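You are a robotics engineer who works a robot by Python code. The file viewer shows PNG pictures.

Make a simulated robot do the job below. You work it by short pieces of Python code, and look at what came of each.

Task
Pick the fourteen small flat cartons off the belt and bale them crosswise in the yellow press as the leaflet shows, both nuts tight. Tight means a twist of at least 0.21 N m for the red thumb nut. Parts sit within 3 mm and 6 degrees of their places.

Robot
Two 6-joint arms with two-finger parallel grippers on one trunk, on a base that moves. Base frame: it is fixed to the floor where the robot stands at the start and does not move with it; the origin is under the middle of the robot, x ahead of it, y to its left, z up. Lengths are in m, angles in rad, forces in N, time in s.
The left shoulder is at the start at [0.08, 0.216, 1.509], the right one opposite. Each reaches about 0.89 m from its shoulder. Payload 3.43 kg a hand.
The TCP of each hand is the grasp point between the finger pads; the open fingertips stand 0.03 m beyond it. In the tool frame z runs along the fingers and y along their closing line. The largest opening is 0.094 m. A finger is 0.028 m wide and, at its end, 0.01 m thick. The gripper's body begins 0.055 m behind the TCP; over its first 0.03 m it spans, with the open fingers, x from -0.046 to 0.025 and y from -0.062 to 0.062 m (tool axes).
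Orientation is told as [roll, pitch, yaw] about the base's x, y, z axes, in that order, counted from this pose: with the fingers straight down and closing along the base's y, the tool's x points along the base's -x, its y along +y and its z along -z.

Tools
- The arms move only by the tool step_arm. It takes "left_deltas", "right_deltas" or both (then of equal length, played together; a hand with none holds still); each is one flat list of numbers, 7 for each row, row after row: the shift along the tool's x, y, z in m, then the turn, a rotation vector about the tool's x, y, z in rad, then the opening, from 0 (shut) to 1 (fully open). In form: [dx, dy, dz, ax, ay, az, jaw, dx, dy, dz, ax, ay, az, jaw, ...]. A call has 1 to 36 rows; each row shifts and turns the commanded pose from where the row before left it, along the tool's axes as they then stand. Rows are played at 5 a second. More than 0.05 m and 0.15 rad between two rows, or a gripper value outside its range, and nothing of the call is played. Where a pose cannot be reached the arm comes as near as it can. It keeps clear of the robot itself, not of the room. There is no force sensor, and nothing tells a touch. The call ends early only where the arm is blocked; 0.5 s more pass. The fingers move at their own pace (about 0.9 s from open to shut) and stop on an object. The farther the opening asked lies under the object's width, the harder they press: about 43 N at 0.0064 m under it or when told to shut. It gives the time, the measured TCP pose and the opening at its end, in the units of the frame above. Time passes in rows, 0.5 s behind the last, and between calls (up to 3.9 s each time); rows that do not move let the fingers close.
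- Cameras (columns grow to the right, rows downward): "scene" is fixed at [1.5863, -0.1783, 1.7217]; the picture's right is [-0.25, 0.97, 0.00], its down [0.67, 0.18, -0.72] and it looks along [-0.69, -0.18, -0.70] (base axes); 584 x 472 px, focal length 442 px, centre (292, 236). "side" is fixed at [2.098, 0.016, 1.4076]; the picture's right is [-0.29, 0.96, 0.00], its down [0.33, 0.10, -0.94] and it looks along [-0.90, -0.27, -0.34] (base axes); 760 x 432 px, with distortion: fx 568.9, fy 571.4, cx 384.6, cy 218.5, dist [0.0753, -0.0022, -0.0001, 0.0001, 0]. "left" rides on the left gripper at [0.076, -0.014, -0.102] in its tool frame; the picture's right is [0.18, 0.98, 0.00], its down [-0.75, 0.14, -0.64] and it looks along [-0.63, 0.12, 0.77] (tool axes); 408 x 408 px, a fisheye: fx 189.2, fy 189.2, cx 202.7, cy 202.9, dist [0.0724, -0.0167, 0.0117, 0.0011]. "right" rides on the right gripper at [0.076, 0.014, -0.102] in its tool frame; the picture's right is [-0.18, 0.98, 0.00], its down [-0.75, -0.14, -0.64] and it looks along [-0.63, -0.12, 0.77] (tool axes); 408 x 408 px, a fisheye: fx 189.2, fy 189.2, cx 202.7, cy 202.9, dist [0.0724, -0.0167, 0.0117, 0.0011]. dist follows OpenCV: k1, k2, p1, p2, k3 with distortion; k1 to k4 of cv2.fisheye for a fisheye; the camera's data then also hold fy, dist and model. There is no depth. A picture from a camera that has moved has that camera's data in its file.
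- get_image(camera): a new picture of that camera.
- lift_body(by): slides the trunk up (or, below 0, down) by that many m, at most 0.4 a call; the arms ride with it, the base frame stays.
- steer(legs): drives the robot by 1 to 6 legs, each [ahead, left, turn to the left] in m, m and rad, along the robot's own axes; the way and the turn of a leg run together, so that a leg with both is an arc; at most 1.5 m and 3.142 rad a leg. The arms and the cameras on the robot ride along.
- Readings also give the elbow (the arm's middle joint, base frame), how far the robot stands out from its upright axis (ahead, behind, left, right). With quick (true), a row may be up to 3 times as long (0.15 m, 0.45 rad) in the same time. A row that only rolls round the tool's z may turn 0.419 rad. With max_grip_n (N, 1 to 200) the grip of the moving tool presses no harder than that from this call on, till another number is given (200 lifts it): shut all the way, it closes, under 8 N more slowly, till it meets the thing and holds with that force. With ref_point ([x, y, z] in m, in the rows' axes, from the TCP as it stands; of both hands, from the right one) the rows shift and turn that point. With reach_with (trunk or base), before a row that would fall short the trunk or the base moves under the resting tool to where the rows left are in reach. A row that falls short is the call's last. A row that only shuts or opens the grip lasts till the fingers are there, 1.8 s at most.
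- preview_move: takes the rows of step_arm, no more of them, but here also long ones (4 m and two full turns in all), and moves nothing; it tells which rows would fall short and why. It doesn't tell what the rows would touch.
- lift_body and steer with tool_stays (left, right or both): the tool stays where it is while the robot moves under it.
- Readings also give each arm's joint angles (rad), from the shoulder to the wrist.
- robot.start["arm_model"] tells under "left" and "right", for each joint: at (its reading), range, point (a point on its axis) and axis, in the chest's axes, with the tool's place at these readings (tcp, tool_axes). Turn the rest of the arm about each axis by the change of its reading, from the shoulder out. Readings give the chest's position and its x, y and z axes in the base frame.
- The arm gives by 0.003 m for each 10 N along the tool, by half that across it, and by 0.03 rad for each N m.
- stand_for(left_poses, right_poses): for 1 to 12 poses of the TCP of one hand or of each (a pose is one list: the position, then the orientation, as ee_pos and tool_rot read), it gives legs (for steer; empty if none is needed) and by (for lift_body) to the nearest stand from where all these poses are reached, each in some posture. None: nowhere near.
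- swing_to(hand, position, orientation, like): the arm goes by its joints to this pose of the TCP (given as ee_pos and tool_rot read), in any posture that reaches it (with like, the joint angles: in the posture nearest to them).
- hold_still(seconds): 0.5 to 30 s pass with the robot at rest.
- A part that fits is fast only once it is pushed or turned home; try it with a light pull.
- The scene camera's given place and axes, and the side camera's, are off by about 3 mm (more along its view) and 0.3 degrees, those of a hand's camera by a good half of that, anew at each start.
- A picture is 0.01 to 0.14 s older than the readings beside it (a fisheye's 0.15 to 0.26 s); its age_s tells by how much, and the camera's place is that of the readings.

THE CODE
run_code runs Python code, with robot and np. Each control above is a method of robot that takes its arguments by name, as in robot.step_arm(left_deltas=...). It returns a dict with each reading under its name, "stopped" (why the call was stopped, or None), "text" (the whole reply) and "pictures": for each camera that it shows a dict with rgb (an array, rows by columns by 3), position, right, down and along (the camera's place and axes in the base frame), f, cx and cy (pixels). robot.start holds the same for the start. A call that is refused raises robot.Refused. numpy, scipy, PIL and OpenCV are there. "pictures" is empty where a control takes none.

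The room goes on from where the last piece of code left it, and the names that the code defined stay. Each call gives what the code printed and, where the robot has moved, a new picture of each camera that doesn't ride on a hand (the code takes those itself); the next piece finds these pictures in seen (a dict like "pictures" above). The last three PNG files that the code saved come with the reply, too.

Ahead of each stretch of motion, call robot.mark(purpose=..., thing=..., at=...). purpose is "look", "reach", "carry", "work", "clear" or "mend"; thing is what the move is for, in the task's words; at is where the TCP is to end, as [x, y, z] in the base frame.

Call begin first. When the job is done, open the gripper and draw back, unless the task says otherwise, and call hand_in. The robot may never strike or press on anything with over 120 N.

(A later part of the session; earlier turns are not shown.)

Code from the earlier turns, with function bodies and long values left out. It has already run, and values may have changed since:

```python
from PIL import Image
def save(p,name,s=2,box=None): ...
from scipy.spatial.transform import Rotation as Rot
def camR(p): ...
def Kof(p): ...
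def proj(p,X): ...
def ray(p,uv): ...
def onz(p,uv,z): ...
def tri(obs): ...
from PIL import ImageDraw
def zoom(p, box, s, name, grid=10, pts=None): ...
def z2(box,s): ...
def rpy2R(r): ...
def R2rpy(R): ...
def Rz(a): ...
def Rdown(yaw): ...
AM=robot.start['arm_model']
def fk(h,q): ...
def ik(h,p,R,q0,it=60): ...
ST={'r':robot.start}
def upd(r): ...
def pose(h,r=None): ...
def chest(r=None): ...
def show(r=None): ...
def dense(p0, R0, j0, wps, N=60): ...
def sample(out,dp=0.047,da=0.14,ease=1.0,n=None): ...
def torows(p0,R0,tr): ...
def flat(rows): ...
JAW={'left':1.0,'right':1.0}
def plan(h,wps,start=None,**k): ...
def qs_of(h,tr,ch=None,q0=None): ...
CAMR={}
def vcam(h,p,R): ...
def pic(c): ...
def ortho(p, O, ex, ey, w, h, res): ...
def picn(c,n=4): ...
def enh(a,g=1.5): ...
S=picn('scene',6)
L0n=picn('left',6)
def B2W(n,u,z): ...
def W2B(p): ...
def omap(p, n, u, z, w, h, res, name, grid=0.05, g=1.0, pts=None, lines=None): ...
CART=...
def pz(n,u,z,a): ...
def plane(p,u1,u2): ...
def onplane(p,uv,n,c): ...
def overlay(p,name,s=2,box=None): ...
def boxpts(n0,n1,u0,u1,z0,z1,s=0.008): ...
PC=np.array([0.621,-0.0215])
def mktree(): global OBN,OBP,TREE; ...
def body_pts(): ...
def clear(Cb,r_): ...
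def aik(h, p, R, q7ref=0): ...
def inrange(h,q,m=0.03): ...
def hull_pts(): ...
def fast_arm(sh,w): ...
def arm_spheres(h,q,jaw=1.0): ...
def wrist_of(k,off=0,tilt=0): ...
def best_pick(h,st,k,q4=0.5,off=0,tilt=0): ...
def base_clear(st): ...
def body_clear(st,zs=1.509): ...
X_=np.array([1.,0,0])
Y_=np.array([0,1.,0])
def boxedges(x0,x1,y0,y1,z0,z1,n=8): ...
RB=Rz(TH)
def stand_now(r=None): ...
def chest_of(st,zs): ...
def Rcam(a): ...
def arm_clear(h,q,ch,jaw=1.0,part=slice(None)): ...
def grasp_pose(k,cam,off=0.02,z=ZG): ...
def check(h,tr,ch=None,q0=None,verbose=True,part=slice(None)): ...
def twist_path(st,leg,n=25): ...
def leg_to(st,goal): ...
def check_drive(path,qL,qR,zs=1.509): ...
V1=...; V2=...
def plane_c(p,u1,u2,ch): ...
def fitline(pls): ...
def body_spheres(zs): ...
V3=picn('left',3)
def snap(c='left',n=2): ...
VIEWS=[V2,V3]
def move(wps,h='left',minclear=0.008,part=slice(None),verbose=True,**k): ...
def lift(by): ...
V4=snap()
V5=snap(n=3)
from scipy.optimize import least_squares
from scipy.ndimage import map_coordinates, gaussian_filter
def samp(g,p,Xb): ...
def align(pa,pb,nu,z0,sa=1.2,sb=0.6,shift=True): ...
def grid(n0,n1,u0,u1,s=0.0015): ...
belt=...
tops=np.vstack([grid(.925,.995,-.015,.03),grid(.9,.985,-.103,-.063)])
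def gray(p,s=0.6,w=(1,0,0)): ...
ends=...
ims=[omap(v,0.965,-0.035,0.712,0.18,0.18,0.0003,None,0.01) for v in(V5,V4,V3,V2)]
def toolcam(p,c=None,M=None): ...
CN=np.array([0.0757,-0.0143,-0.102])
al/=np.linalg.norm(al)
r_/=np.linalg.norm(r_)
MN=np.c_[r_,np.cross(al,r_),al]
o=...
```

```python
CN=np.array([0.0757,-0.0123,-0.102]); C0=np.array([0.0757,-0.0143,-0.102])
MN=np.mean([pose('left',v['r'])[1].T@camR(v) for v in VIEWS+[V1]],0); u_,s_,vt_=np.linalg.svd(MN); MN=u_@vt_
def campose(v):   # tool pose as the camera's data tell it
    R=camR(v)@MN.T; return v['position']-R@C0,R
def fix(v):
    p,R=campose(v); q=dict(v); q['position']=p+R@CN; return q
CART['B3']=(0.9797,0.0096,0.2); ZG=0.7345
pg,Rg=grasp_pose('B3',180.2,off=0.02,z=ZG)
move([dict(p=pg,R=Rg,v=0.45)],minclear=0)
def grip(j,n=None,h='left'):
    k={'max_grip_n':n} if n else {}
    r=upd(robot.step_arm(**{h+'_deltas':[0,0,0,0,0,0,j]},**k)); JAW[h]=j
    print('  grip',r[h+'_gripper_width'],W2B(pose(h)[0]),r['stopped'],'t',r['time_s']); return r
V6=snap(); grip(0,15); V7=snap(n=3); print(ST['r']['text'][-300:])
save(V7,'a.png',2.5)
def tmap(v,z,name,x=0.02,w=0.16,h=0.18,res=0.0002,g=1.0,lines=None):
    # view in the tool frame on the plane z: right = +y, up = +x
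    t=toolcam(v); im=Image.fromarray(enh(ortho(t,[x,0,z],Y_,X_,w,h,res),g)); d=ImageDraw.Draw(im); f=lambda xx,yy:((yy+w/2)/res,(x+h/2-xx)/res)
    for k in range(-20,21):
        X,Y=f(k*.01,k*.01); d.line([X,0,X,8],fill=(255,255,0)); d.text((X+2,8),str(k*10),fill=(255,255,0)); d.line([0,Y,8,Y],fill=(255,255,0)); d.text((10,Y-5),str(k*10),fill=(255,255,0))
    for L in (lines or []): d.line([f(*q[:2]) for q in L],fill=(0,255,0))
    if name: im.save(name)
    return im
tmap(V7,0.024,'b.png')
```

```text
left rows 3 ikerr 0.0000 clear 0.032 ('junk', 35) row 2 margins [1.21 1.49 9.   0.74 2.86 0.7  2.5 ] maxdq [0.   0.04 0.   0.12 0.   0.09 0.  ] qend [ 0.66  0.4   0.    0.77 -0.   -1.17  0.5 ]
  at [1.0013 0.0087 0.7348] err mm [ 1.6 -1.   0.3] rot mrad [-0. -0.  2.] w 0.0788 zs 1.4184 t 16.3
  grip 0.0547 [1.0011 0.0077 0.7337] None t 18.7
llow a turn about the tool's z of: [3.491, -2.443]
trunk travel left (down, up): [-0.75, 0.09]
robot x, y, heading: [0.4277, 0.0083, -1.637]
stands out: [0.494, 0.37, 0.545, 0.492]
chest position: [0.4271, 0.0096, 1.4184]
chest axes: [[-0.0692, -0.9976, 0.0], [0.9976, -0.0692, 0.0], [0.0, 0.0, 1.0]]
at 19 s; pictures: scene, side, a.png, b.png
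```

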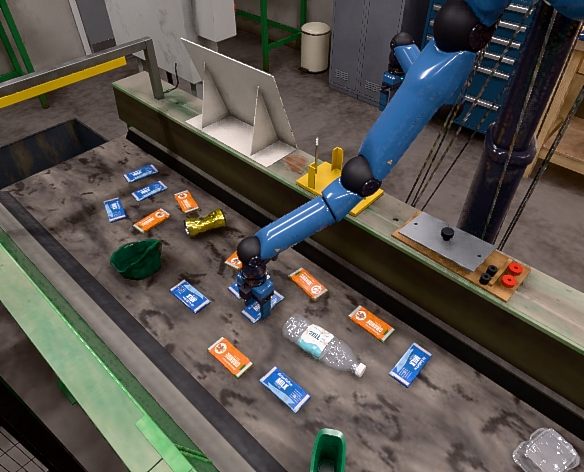

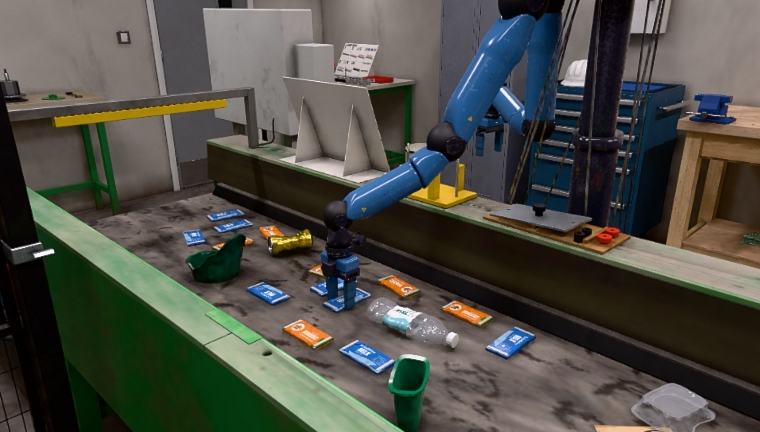

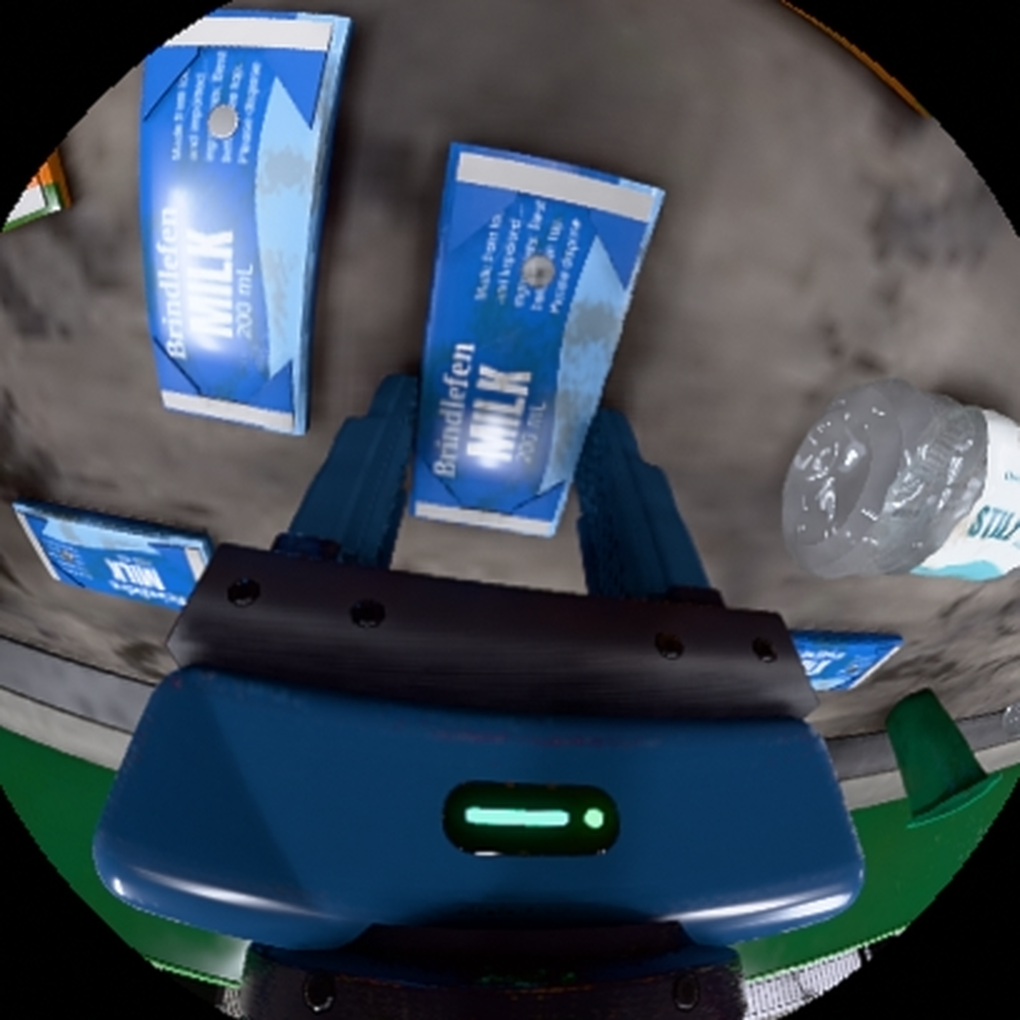

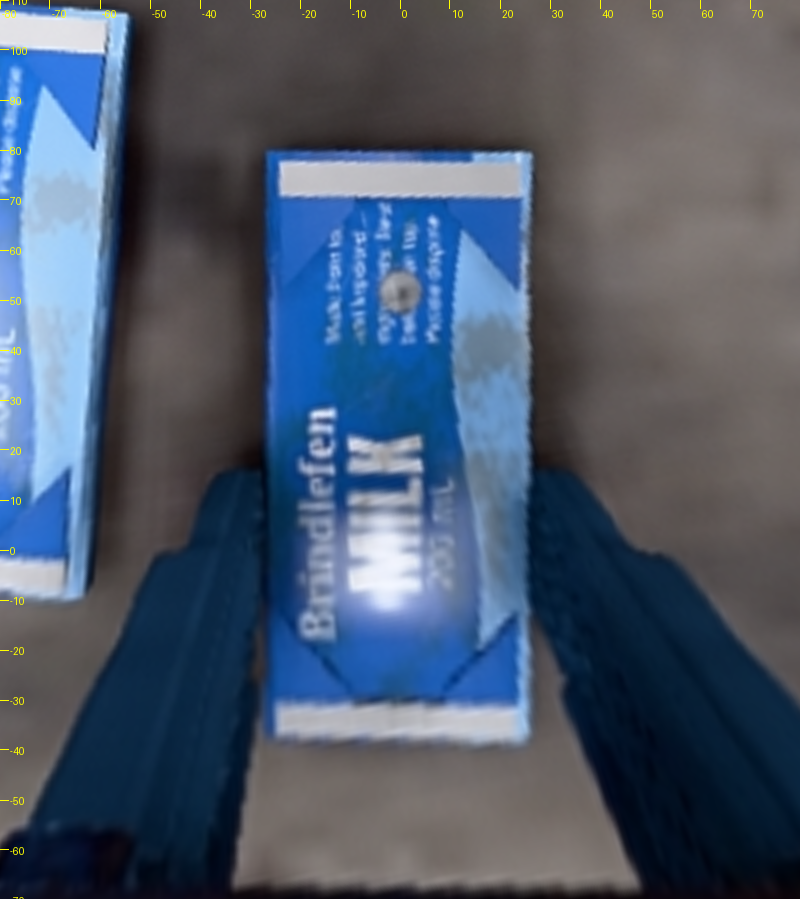

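```python
F={k:fix(v) for k,v in dict(V3=V3,V4=V4,V5=V5,V6=V6,V7=V7).items()}
for k,v in dict(V3=V3,V4=V4,V5=V5,V6=V6,V7=V7).items():
    p,R=campose(v); pr,Rr=pose('left',v['r']); cp,cR=chest(v['r']); f=fk('left',v['r']['left_joint angles'])
    print(k,W2B(p),W2B(pr),W2B(cR@f[0]+cp),W2B(Rot.from_matrix(R@Rcam(180).T).as_rotvec())*1e3,W2B(Rot.from_matrix(Rr@Rcam(180).T).as_rotvec())*1e3,W2B(Rot.from_matrix(cR@f[1]@Rcam(180).T).as_rotvec())*1e3)
belt2=np.vstack([grid(.89,.985,.055,.09),grid(.89,.905,-.04,.05),grid(.95,1.0,-.17,-.125)])
e4=np.vstack([grid(.893,.908,-.105,-.052,.001),grid(.997,1.016,-.112,-.072,.001)])
dot=np.vstack([grid(.905,.945,-.095,-.058,.0007)])
for nm in('V5','V4','V3'):
    print(nm,'belt',align(F['V6'],F[nm],belt2,0.702,1.0),'ends',align(F['V6'],F[nm],e4,0.71,1.0),'print',align(F['V6'],F[nm],dot,0.71,1.0))
zoom(V7,(0,190,100,250),14,'a.png',5); zoom(V7,(310,240,370,290),14,'b.png',5); zoom(V7,(90,0,160,190),6,'c.png',10)
```

```text
V3 [0.9841 0.0001 1.0192] [0.9843 0.0002 1.019 ] [ 0.9851 -0.0005  1.0185] [  1.8528   4.2616 -14.1573] [  1.0286   3.9928 -14.3098] [ -0.2141   4.3161 -14.8645]
V4 [0.983  0.0008 0.9298] [0.9827 0.0005 0.931 ] [0.9823 0.     0.9314] [  0.6786   1.3979 -15.1202] [  1.0143   1.9928 -14.3088] [ -1.7336   0.931  -14.9673]
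V5 [0.9994 0.0061 0.7756] [0.9985 0.0074 0.7747] [0.999  0.0065 0.7748] [ 0.2644  2.4569 -3.8233] [ 0.0022  1.     -4.3078] [-0.7649  2.944  -3.9725]
V6 [1.0013 0.0098 0.7342] [1.0013 0.0087 0.7348] [1.0012 0.0089 0.7343] [0.7642 0.7168 4.6739] [0.     0.     5.6922] [-0.7279  2.7598  4.3647]
V7 [1.0008 0.0085 0.7336] [1.0011 0.0077 0.7337] [0.9998 0.008  0.7335] [1.4137 3.3931 6.6295] [1.     0.0028 5.6922] [1.7637 3.5949 5.5655]
V5 belt (array([ 0.7014,  0.    , -0.0035, -0.0035]), np.float64(0.2767231155811649)) ends (array([ 0.7072, -0.0005, -0.0027,  0.0045]), np.float64(0.6303954298927195)) print (array([ 0.6872,  0.0001,  0.0001, -0.0068]), np.float64(0.6054060180519029))
V4 belt (array([ 0.7106,  0.0052, -0.0067, -0.0296]), np.float64(0.3919872905736352)) ends (array([ 0.7099, -0.0005, -0.0025,  0.0133]), np.float64(0.5846373406880485)) print (array([0.6635, 0.0034, 0.0144, 0.1533]), np.float64(0.9437160971897329))
V3 belt (array([ 0.7079,  0.0045, -0.0072, -0.0254]), np.float64(0.34926550739103274)) ends (array([ 0.7094, -0.0006, -0.0038,  0.0183]), np.float64(0.5908528273723823)) print (array([0.6741, 0.0031, 0.0114, 0.1503]), np.float64(0.9366591240312077))
at 19 s; pictures: a.png, b.png, c.png
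```

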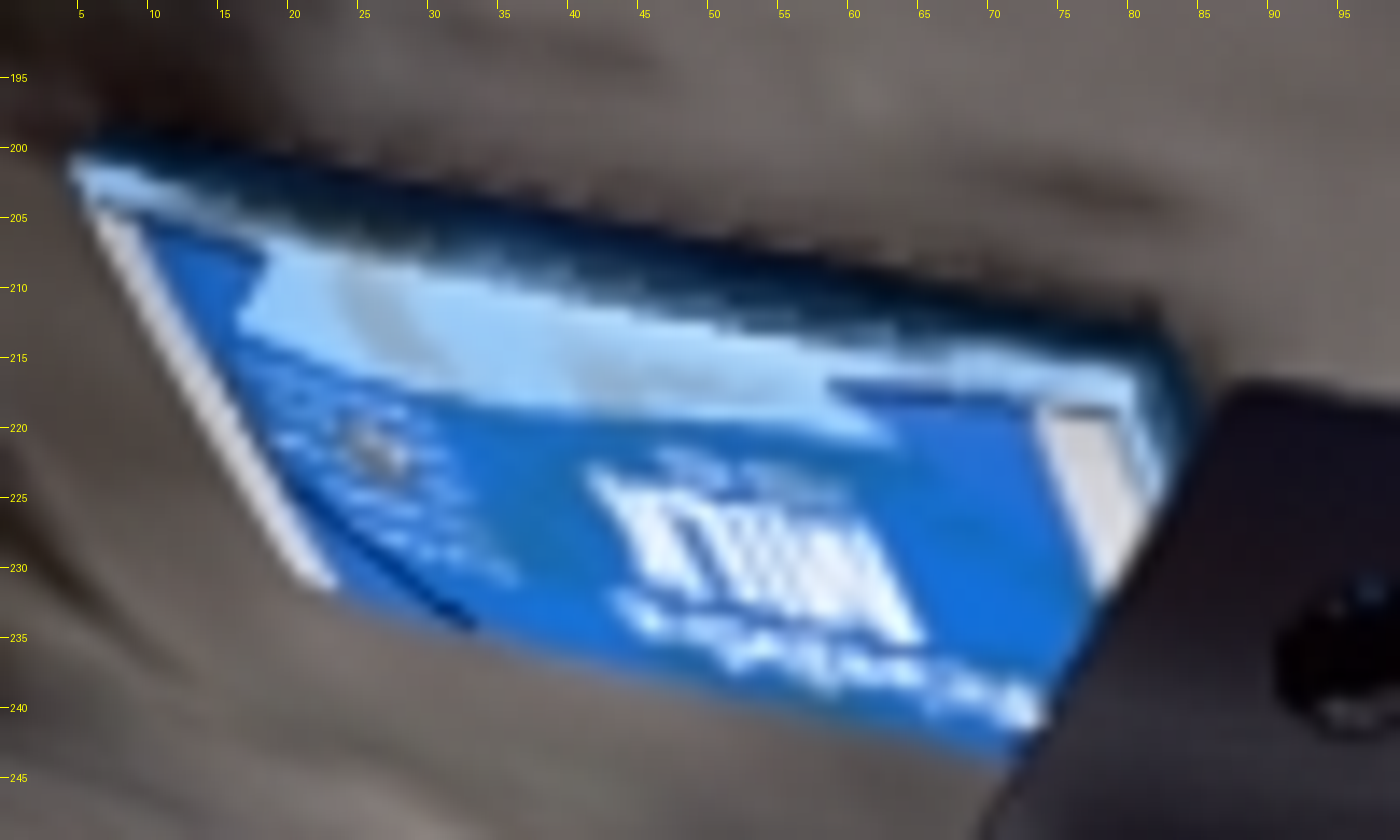

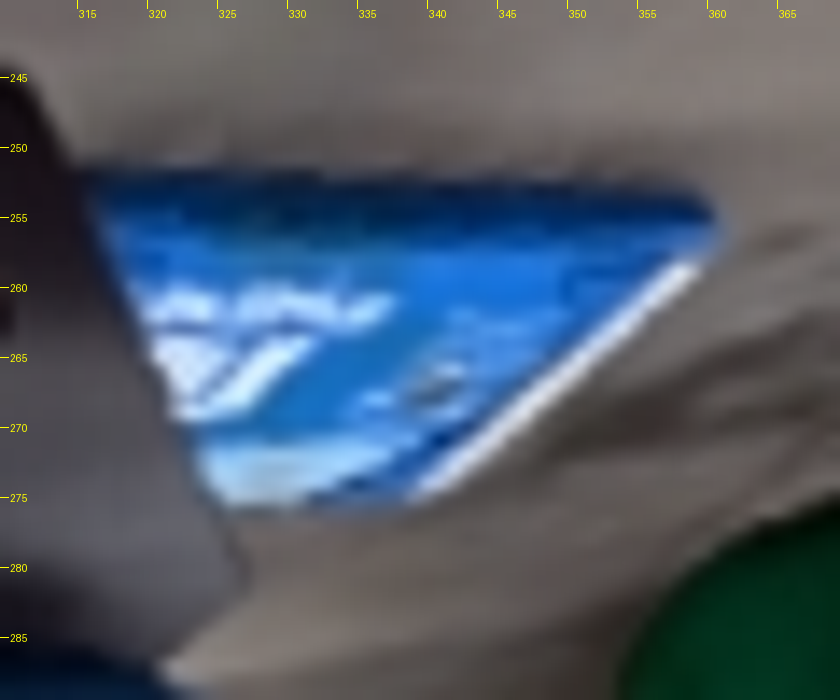

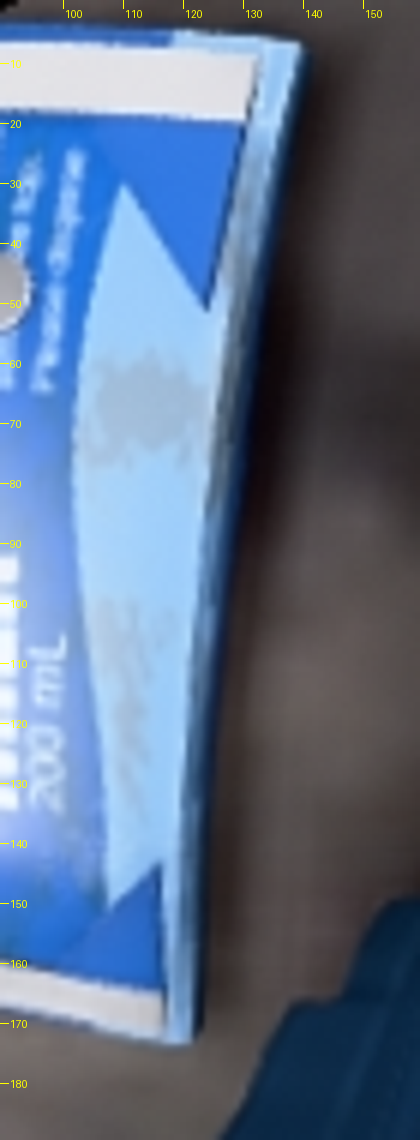

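```python
HELD={'left':None}
def carton_spheres(off,zc=0.0295):
    return np.array([[off+x,y,zc] for x in np.linspace(-.055,.055,9) for y in(-.0225,0,.0225)]),np.full(27,0.0055)
def arm_clear(h,q,ch,jaw=1.0,part=slice(None)):
    C_,r_=arm_spheres(h,q,jaw)
    if HELD.get(h) is not None:
        p,R,_,_=fk(h,q); C_=np.vstack([C_,HELD[h][0]@R.T+p]); r_=np.r_[r_,HELD[h][1]]
    C_=W2B(C_@ch[1].T+ch[0]); return clear(C_[part],r_[part])
def check(h,tr,ch=None,q0=None,verbose=True,part=slice(None)):
    ch=ch or chest(); Q,E=qs_of(h,tr,ch,q0); cl=[arm_clear(h,q,ch,max(t[2],GW.get(h,0)),part) for q,t in zip(Q,tr)]; k=int(np.argmin([c[0] for c in cl]))
    rg=np.array(AM[h]['range']); mg=np.minimum(Q-rg[:,0],rg[:,1]-Q); mg[:,2]=9
    if verbose: print(h,'rows',len(tr),'ikerr %.4f'%E.max(),'clear %.3f'%cl[k][0],cl[k][1:],'row',k,'margins',mg.min(0).round(2),'maxdq',np.abs(np.diff(np.vstack([q0 if q0 is not None else ST['r'][h+'_joint angles'],Q]),axis=0)).max(0).round(2),'qend',Q[-1].round(2))
    return Q,E,cl
GW={'left':0.58}; HELD['left']=carton_spheres(0.021)
ZH=1.034
ph=B2W(PC[0]-0.031,PC[1]-0.021,ZH)
robot.mark(purpose='carry',thing='first blue carton',at=[float(x) for x in ph-[0,0,0.086]])
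lift(0.09); V8=snap()
wps=[dict(p=B2W(0.88,-0.02,ZH+0.0),R=Rcam(105),r=0.1),dict(p=B2W(0.76,PC[1]-0.021,ZH),R=Rcam(90),r=0.04),dict(p=ph)]
tr=plan('left',wps); Q,E,cl=check('left',tr); print(Q[:,5].round(2)); print(robot.preview_move(left_deltas=flat(torows(*pose('left'),tr)))['text'])
tmap(V8,0.024,'a.png')
```

```text
lift 0.09 -> 1.5089 tcp [1.0009 0.0077 0.8237] None t 20.4
left rows 17 ikerr 0.0001 clear 0.007 ('posts', 62) row 14 margins [1.22 0.94 9.   0.38 2.86 0.02 2.43] maxdq [0.17 0.07 0.   0.18 0.   0.11 0.17] qend [-0.46 -0.21  0.    2.19 -0.   -1.98  0.04]
[-1.22 -1.33 -1.42 -1.51 -1.58 -1.66 -1.73 -1.8  -1.87 -1.93 -1.97 -1.98 -1.99 -1.98 -1.98 -1.98 -1.98]
every row is in reach
at 20 s; pictures: scene, side, a.png
```

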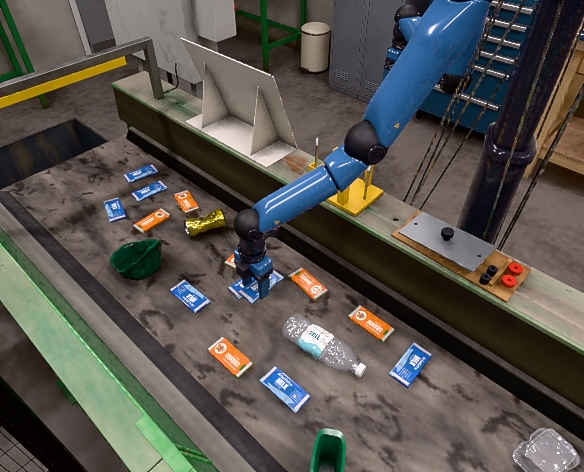

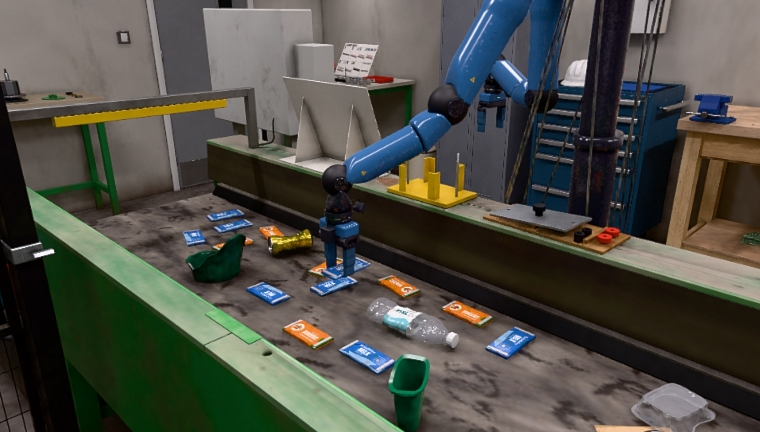

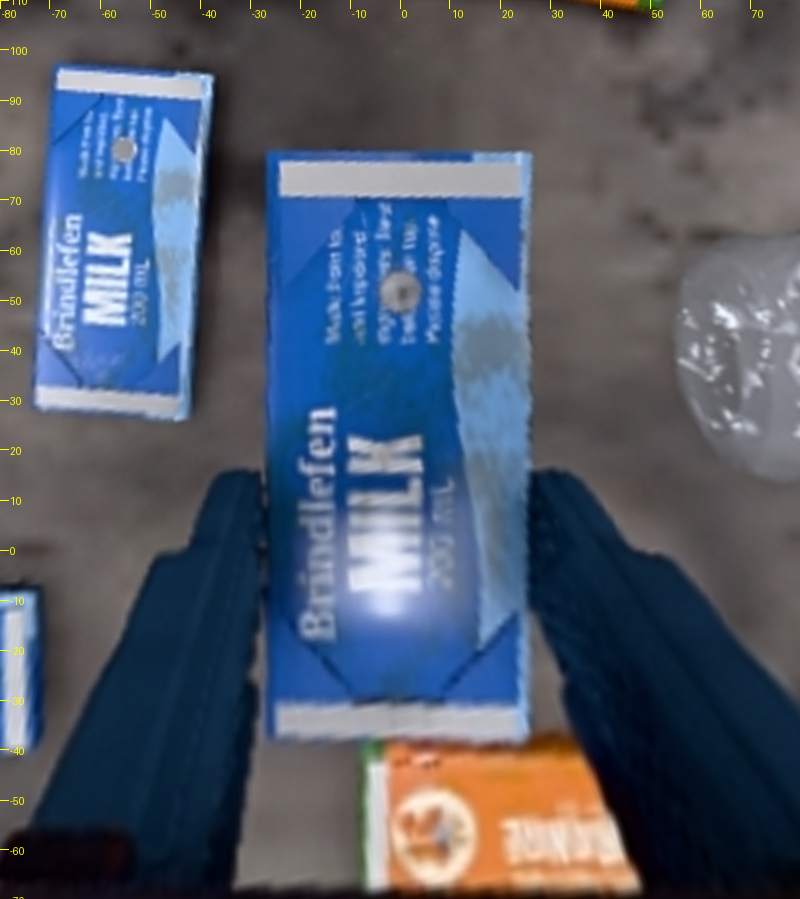

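```python
move([dict(p=B2W(0.88,-0.02,ZH),R=Rcam(110),r=0.1),dict(p=B2W(0.735,PC[1]-0.021,ZH),R=Rcam(90))]); pic('left'); V9=snap(n=3); show()
save(V9,'a.png',2.5)
omap(fix(V9),0.64,-0.02,0.914,0.3,0.24,0.0002,'b.png',0.01); omap(fix(V9),0.64,-0.02,0.990,0.3,0.24,0.0002,'c.png',0.01)
```

```text
left rows 13 ikerr 0.0001 clear 0.023 ('posts', 36) row 12 margins [1.22 1.03 9.   0.46 2.86 0.02 2.5 ] maxdq [0.13 0.08 0.   0.19 0.   0.12 0.12] qend [ 0.05 -0.12  0.    2.11 -0.   -1.99 -0.47]
  at [ 0.7354 -0.042   1.0338] err mm [ 0.4  0.5 -0.2] rot mrad [-3. -1.  1.] w 0.0541 zs 1.5089 t 23.5
t 23.5 stopped None base [0.4277, 0.0083, -1.637] chest [0.4265, 0.0103, 1.5089]
  left [0.6296, -0.3823, 1.0338] [0.001, -0.003, -2.058] w 0.0541 q [0.045, -0.127, 0.0, 2.115, -0.002, -1.984, -0.464]
  right [-0.0195, -0.2113, 1.0199] [-0.002, -0.005, -2.145] w 0.0942 q [0.899, -0.202, 0.0, 2.138, 0.0, -1.929, -0.393]
at 23 s; pictures: scene, side, a.png, b.png, c.png
```

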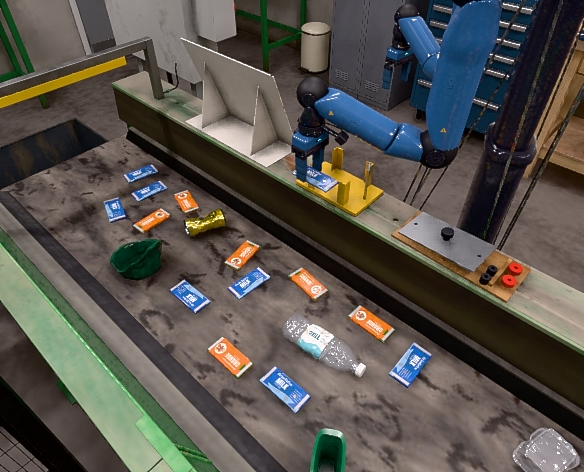

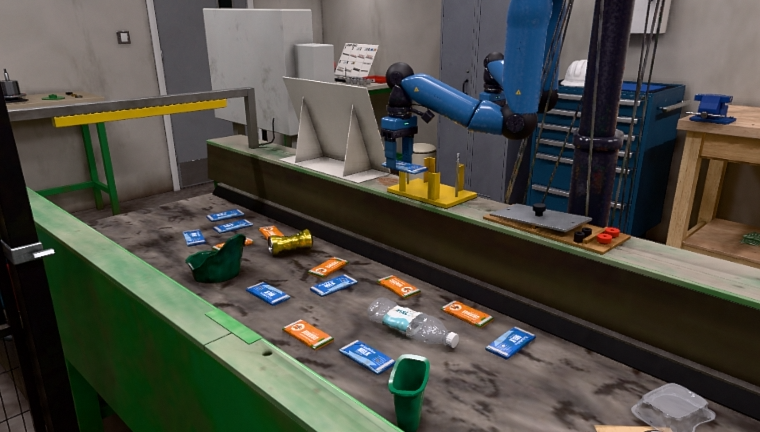

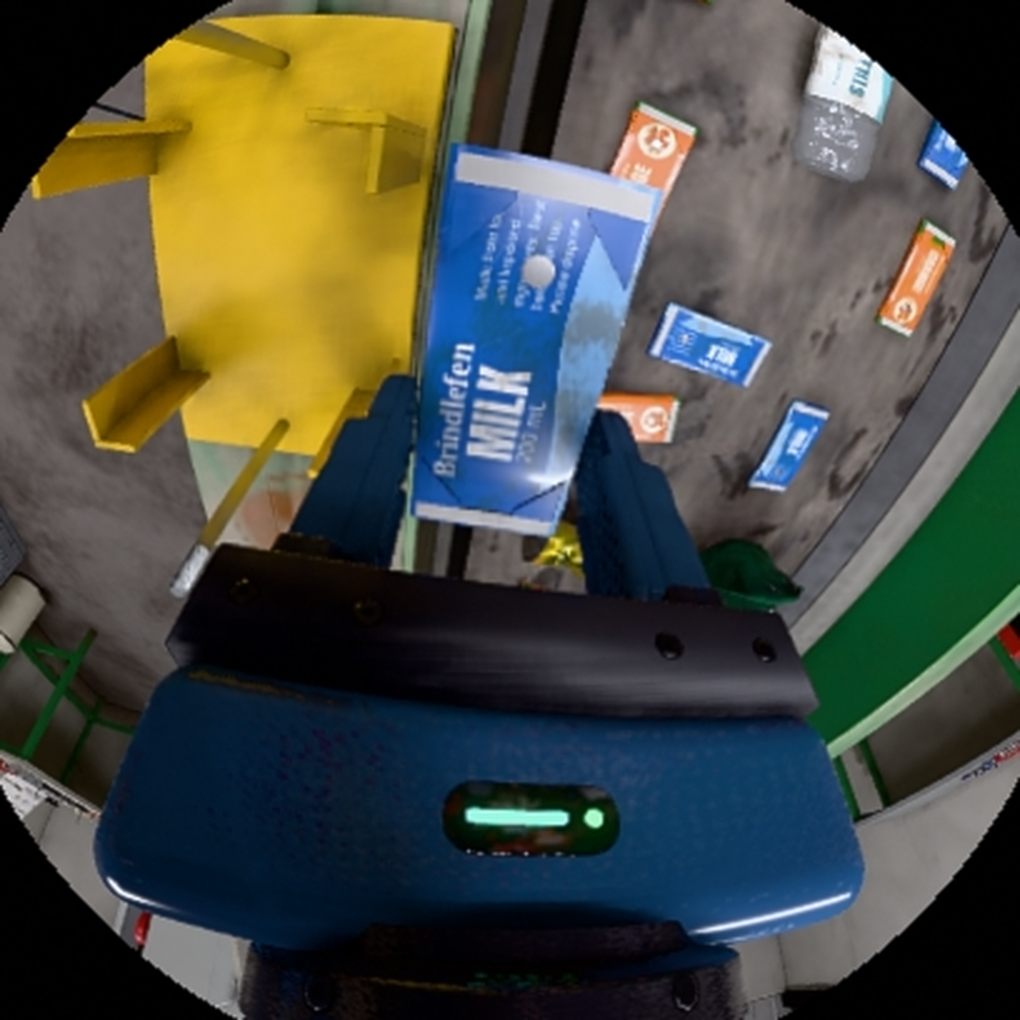

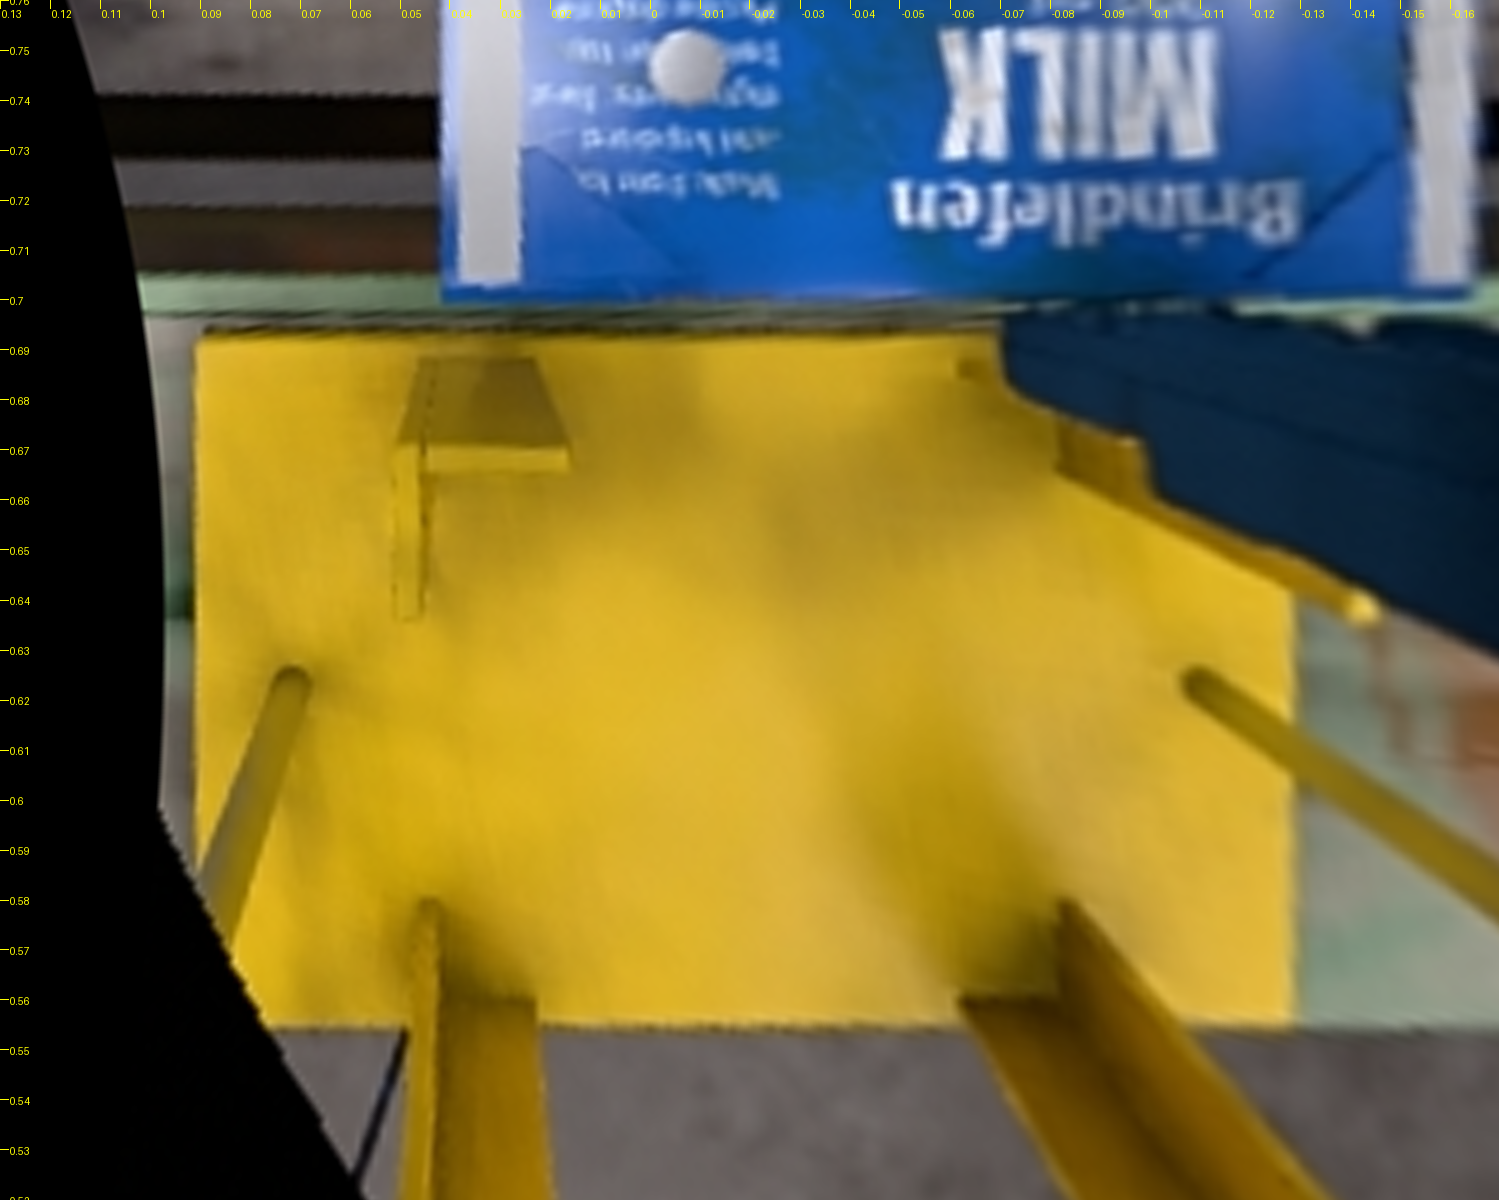

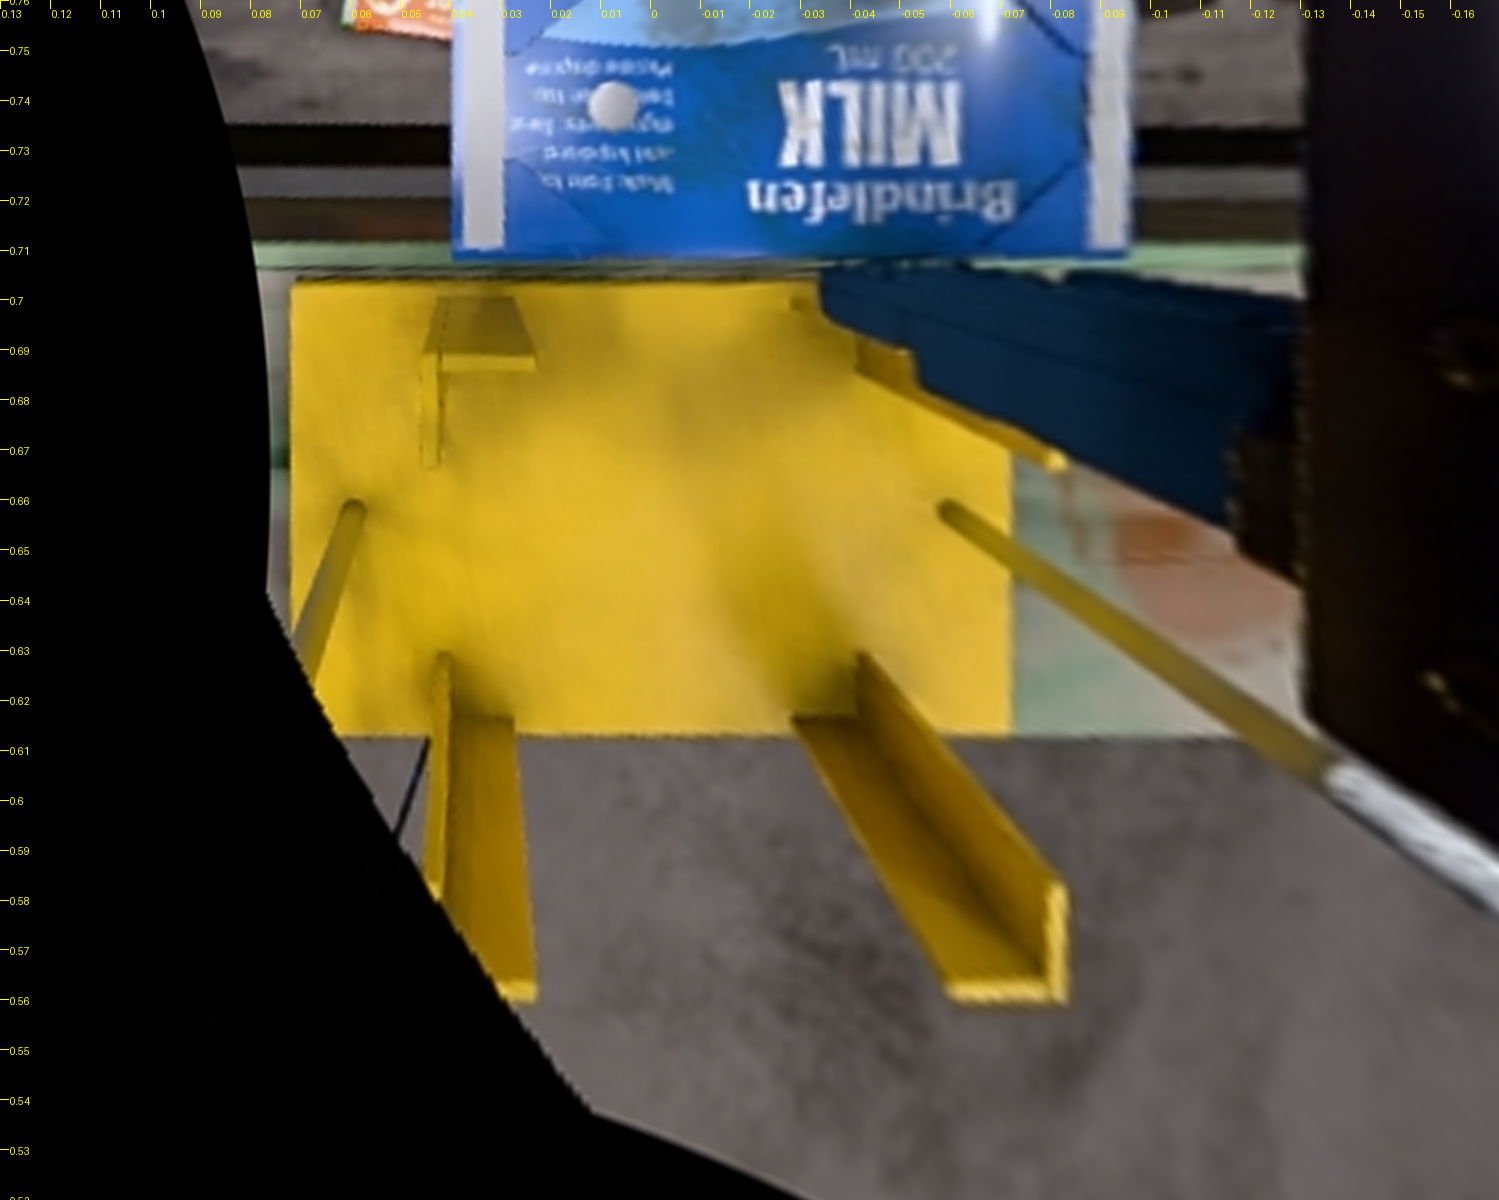

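```python
PM=dict(I=0.0622,H=0.073,pa=0.069,pb=0.110,leg=0.02,th=0.003,rb=0.0905,rr=0.004,RH=0.128)
def press_boxes(M):
    I,H,t,g=M['I'],M['H'],M['th'],M['leg']; Bx=[[[-M['pa'],-M['pb'],-.01],[M['pa'],M['pb'],0]]]
    for a in(-1,1):
        for b in(-1,1):
            for lo,hi in(((I,I-g),(I+t,I+t)),((I-g,I),(I+t,I+t))):
                p=np.array([[a*lo[0],b*lo[1],0],[a*hi[0],b*hi[1],H]]); Bx.append([p.min(0),p.max(0)])
    return np.array(Bx,float)
def press_edges(M,cam):
    I,H,t,g=M['I'],M['H'],M['th'],M['leg']; E=[]
    c=[(-1,-1),(1,-1),(1,1),(-1,1)]
    for i in range(4): E.append(([c[i][0]*M['pa'],c[i][1]*M['pb'],0],[c[i-1][0]*M['pa'],c[i-1][1]*M['pb'],0],24))
    for a,b in c:
        o=[(I,I),(I,I-g),(I+t,I-g),(I+t,I+t),(I-g,I+t),(I-g,I)]; o=[(a*x,b*y) for x,y in o]
        for i in range(6):
            if i in(1,4): continue
            E.append((o[i]+(H,),o[(i+1)%6]+(H,),6))
        for i in(1,2,3,4,5): E.append((o[i]+(0.004,),o[i]+(H,),12))
    for b in(-1,1):
        d=np.array([0,b*M['rb']])-cam[:2]; nrm=np.array([-d[1],d[0]])/np.linalg.norm(d)
        for s in(-1,1):
            q=np.array([0,b*M['rb']])+s*M['rr']*nrm; E.append((tuple(q)+(0.004,),tuple(q)+(0.098,),14))
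    Pt=[];Dr=[]
    for p,q,n in E:
        p=np.array(p,float);q=np.array(q,float)
        for s in np.linspace(.12,.88,n): Pt.append(p+(q-p)*s); Dr.append((q-p)/np.linalg.norm(q-p))
    return np.array(Pt),np.array(Dr)
def hit(o,Pt,Bx,shrink=0.0003):
    d=Pt-o; d=np.where(np.abs(d)<1e-9,1e-9,d); h=np.zeros(len(Pt),bool)
    for lo,hi in Bx:
        t1=(lo+shrink-o)/d; t2=(hi-shrink-o)/d; tn=np.minimum(t1,t2).max(1); tf=np.maximum(t1,t2).min(1); h|=(tn<tf)&(tn<1)&(tf>0)
    return h
def hand_boxes(w,held=None):
    Bx=[[[-.046,-.052,-.2],[.027,.052,-.053]]]
    for s in(-1,1):
        for lo,hi in(([-.016,w/2-.002,-.06],[.016,w/2+.017,.003]),([-.016,w/2-.002,0],[.016,w/2+.012,.033])):
            p=np.array([lo,hi])*[1,s,1]; Bx.append([p.min(0),p.max(0)])
    if held is not None: Bx.append(held)
    return np.array(Bx,float)
def sub_edge(v,uv,nrm,rng=2.5,sig=0.5):
    if 'fl' not in v: v['fl']=[gaussian_filter(v['rgb'][...,k].astype(float),sig) for k in range(3)]
    s=np.arange(-rng-.5,rng+.51,.125); XY=uv[:,None,:]+s[None,:,None]*nrm[:,None,:]; tg=np.c_[-nrm[:,1],nrm[:,0]]
    pr=np.stack([np.mean([map_coordinates(f,[XY[...,1]+o*tg[:,1:2],XY[...,0]+o*tg[:,0:1]],order=1,mode='nearest') for o in(-1,0,1)],0) for f in v['fl']],-1)
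    g=np.linalg.norm(pr[:,8:]-pr[:,:-8],axis=2); s=s[4:-4]; k=np.argmax(g*np.exp(-.5*(s/(rng*.8))**2),1); off=np.zeros(len(uv))
    for i in range(len(uv)):
        j=k[i]
        while 0<j<len(s)-1 and g[i,j+1]>g[i,j]: j+=1
        while 0<j<len(s)-1 and g[i,j-1]>g[i,j]: j-=1
        m=(np.abs(s-s[j])<1.01)&(g[i]>0.6*g[i,j]); w=g[i,m]-0.6*g[i,j]; off[i]=(w*s[m]).sum()/max(w.sum(),1e-9); k[i]=j
    return off,g[np.arange(len(uv)),k]*((k>0)&(k<len(s)-1))
def p2t(x):  # x: press origin in belt frame + rotation vector -> function to base frame
    R=RB@Rot.from_rotvec(x[3:6]).as_matrix(); return R,RB@x[:3]
def fit_press(v,x0,M=None,free=(),stack=0.0,held=None,name=None,tilt=0.002,zsig=0.01):
    M=dict(M or PM); c=fix(v); tp,tR=campose(v); x=np.r_[x0,[M[k] for k in free]].astype(float); xs=x.copy()
    for it,rng in enumerate((4,3,2,1.5,1.5)):
        M.update(zip(free,x[6:])); R,o=p2t(x); cam=(c['position']-o)@R; Pt,Dr=press_edges(M,cam)
        Bx=press_boxes(M)
        if stack>0: Bx=np.concatenate([Bx,[[[-.0615,-.0615,0],[.0615,.0615,stack]]]])
        W=Pt@R.T+o; uv=proj(c,W)
        ok=~hit(cam,Pt,Bx)&~hit(CN,(W-tp)@tR,hand_boxes(v['r']['left_gripper_width'],held))&(np.hypot(uv[:,0]-203,uv[:,1]-203)<225)&(uv.min(1)>4)&(uv.max(1)<403)
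        tg=proj(c,W+1e-3*Dr@R.T)-uv; tg/=np.linalg.norm(tg,axis=1)[:,None]; nrm=np.c_[-tg[:,1],tg[:,0]]
        off,g=sub_edge(v,uv,nrm,rng); ok&=g>8; tgt=uv+off[:,None]*nrm; wt=np.minimum(g,30)/30
        def f(x):
            Mm=dict(M); Mm.update(zip(free,x[6:])); R,o=p2t(x); Pt,_=press_edges(Mm,cam)
            return np.r_[(((proj(c,Pt@R.T+o)-tgt)*nrm).sum(1)*wt)[ok],np.repeat(x[3:5]/tilt*.3,10),np.repeat((x[2]-xs[2])/zsig*.3,10)]
        r=least_squares(f,x,loss='cauchy',f_scale=0.4,x_scale=1e-3); x=r.x
    res=r.fun[:ok.sum()]
    if name:
        im=Image.fromarray(v['rgb']).crop((0,0,408,270)).resize((408*4,270*4),Image.BICUBIC); d=ImageDraw.Draw(im); M.update(zip(free,x[6:])); R,o=p2t(x); uv=proj(c,press_edges(M,cam)[0]@R.T+o)
        for (a,b),e in zip((uv[ok]+.5)*4,res): d.ellipse([a-1.5,b-1.5,a+1.5,b+1.5],fill=(0,0,255) if abs(e)<.6 else (255,0,0))
        im.save(name)
    return x,(int(ok.sum()),round(float(np.median(np.abs(res))),2),round(float((np.abs(res)<.6).mean()),2))
def heldbox(off): return [[off-.063,-.03,.02],[off+.063,.03,.036]]
x0=np.array([0.623,-0.0195,0.914,0,0,0])
L0n['r']=robot.start
for v,hb,nm in((V9,heldbox(.021),'a.png'),(L0n,None,'b.png')):
    print(fit_press(v,x0,free=('I','H','pa','leg','rb','rr','th'),held=hb,name=nm))
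    print(fit_press(v,x0,free=('I','H','pa','leg','rb','rr','th'),held=hb,tilt=0.1))
```

```text
(array([ 0.6236, -0.019 ,  0.9136,  0.0005,  0.0004, -0.0004,  0.0616,  0.0751,  0.0689,  0.0199,  0.0902,  0.0038,  0.0034]), (270, 0.14, 0.92))
(array([ 0.6235, -0.019 ,  0.9135,  0.0006,  0.0035, -0.0001,  0.0615,  0.0753,  0.0689,  0.0198,  0.0901,  0.0038,  0.0034]), (271, 0.14, 0.92))
(array([ 0.6202, -0.0196,  0.9158, -0.0008,  0.0001,  0.003 ,  0.0617,  0.0745,  0.0691,  0.0194,  0.0907,  0.0038,  0.0037]), (354, 0.09, 0.98))
(array([ 0.6203, -0.0197,  0.9154, -0.0042, -0.001 ,  0.0027,  0.0617,  0.0749,  0.0691,  0.0194,  0.0907,  0.0038,  0.0037]), (352, 0.09, 0.98))
at 23 s; pictures: a.png, b.png
```

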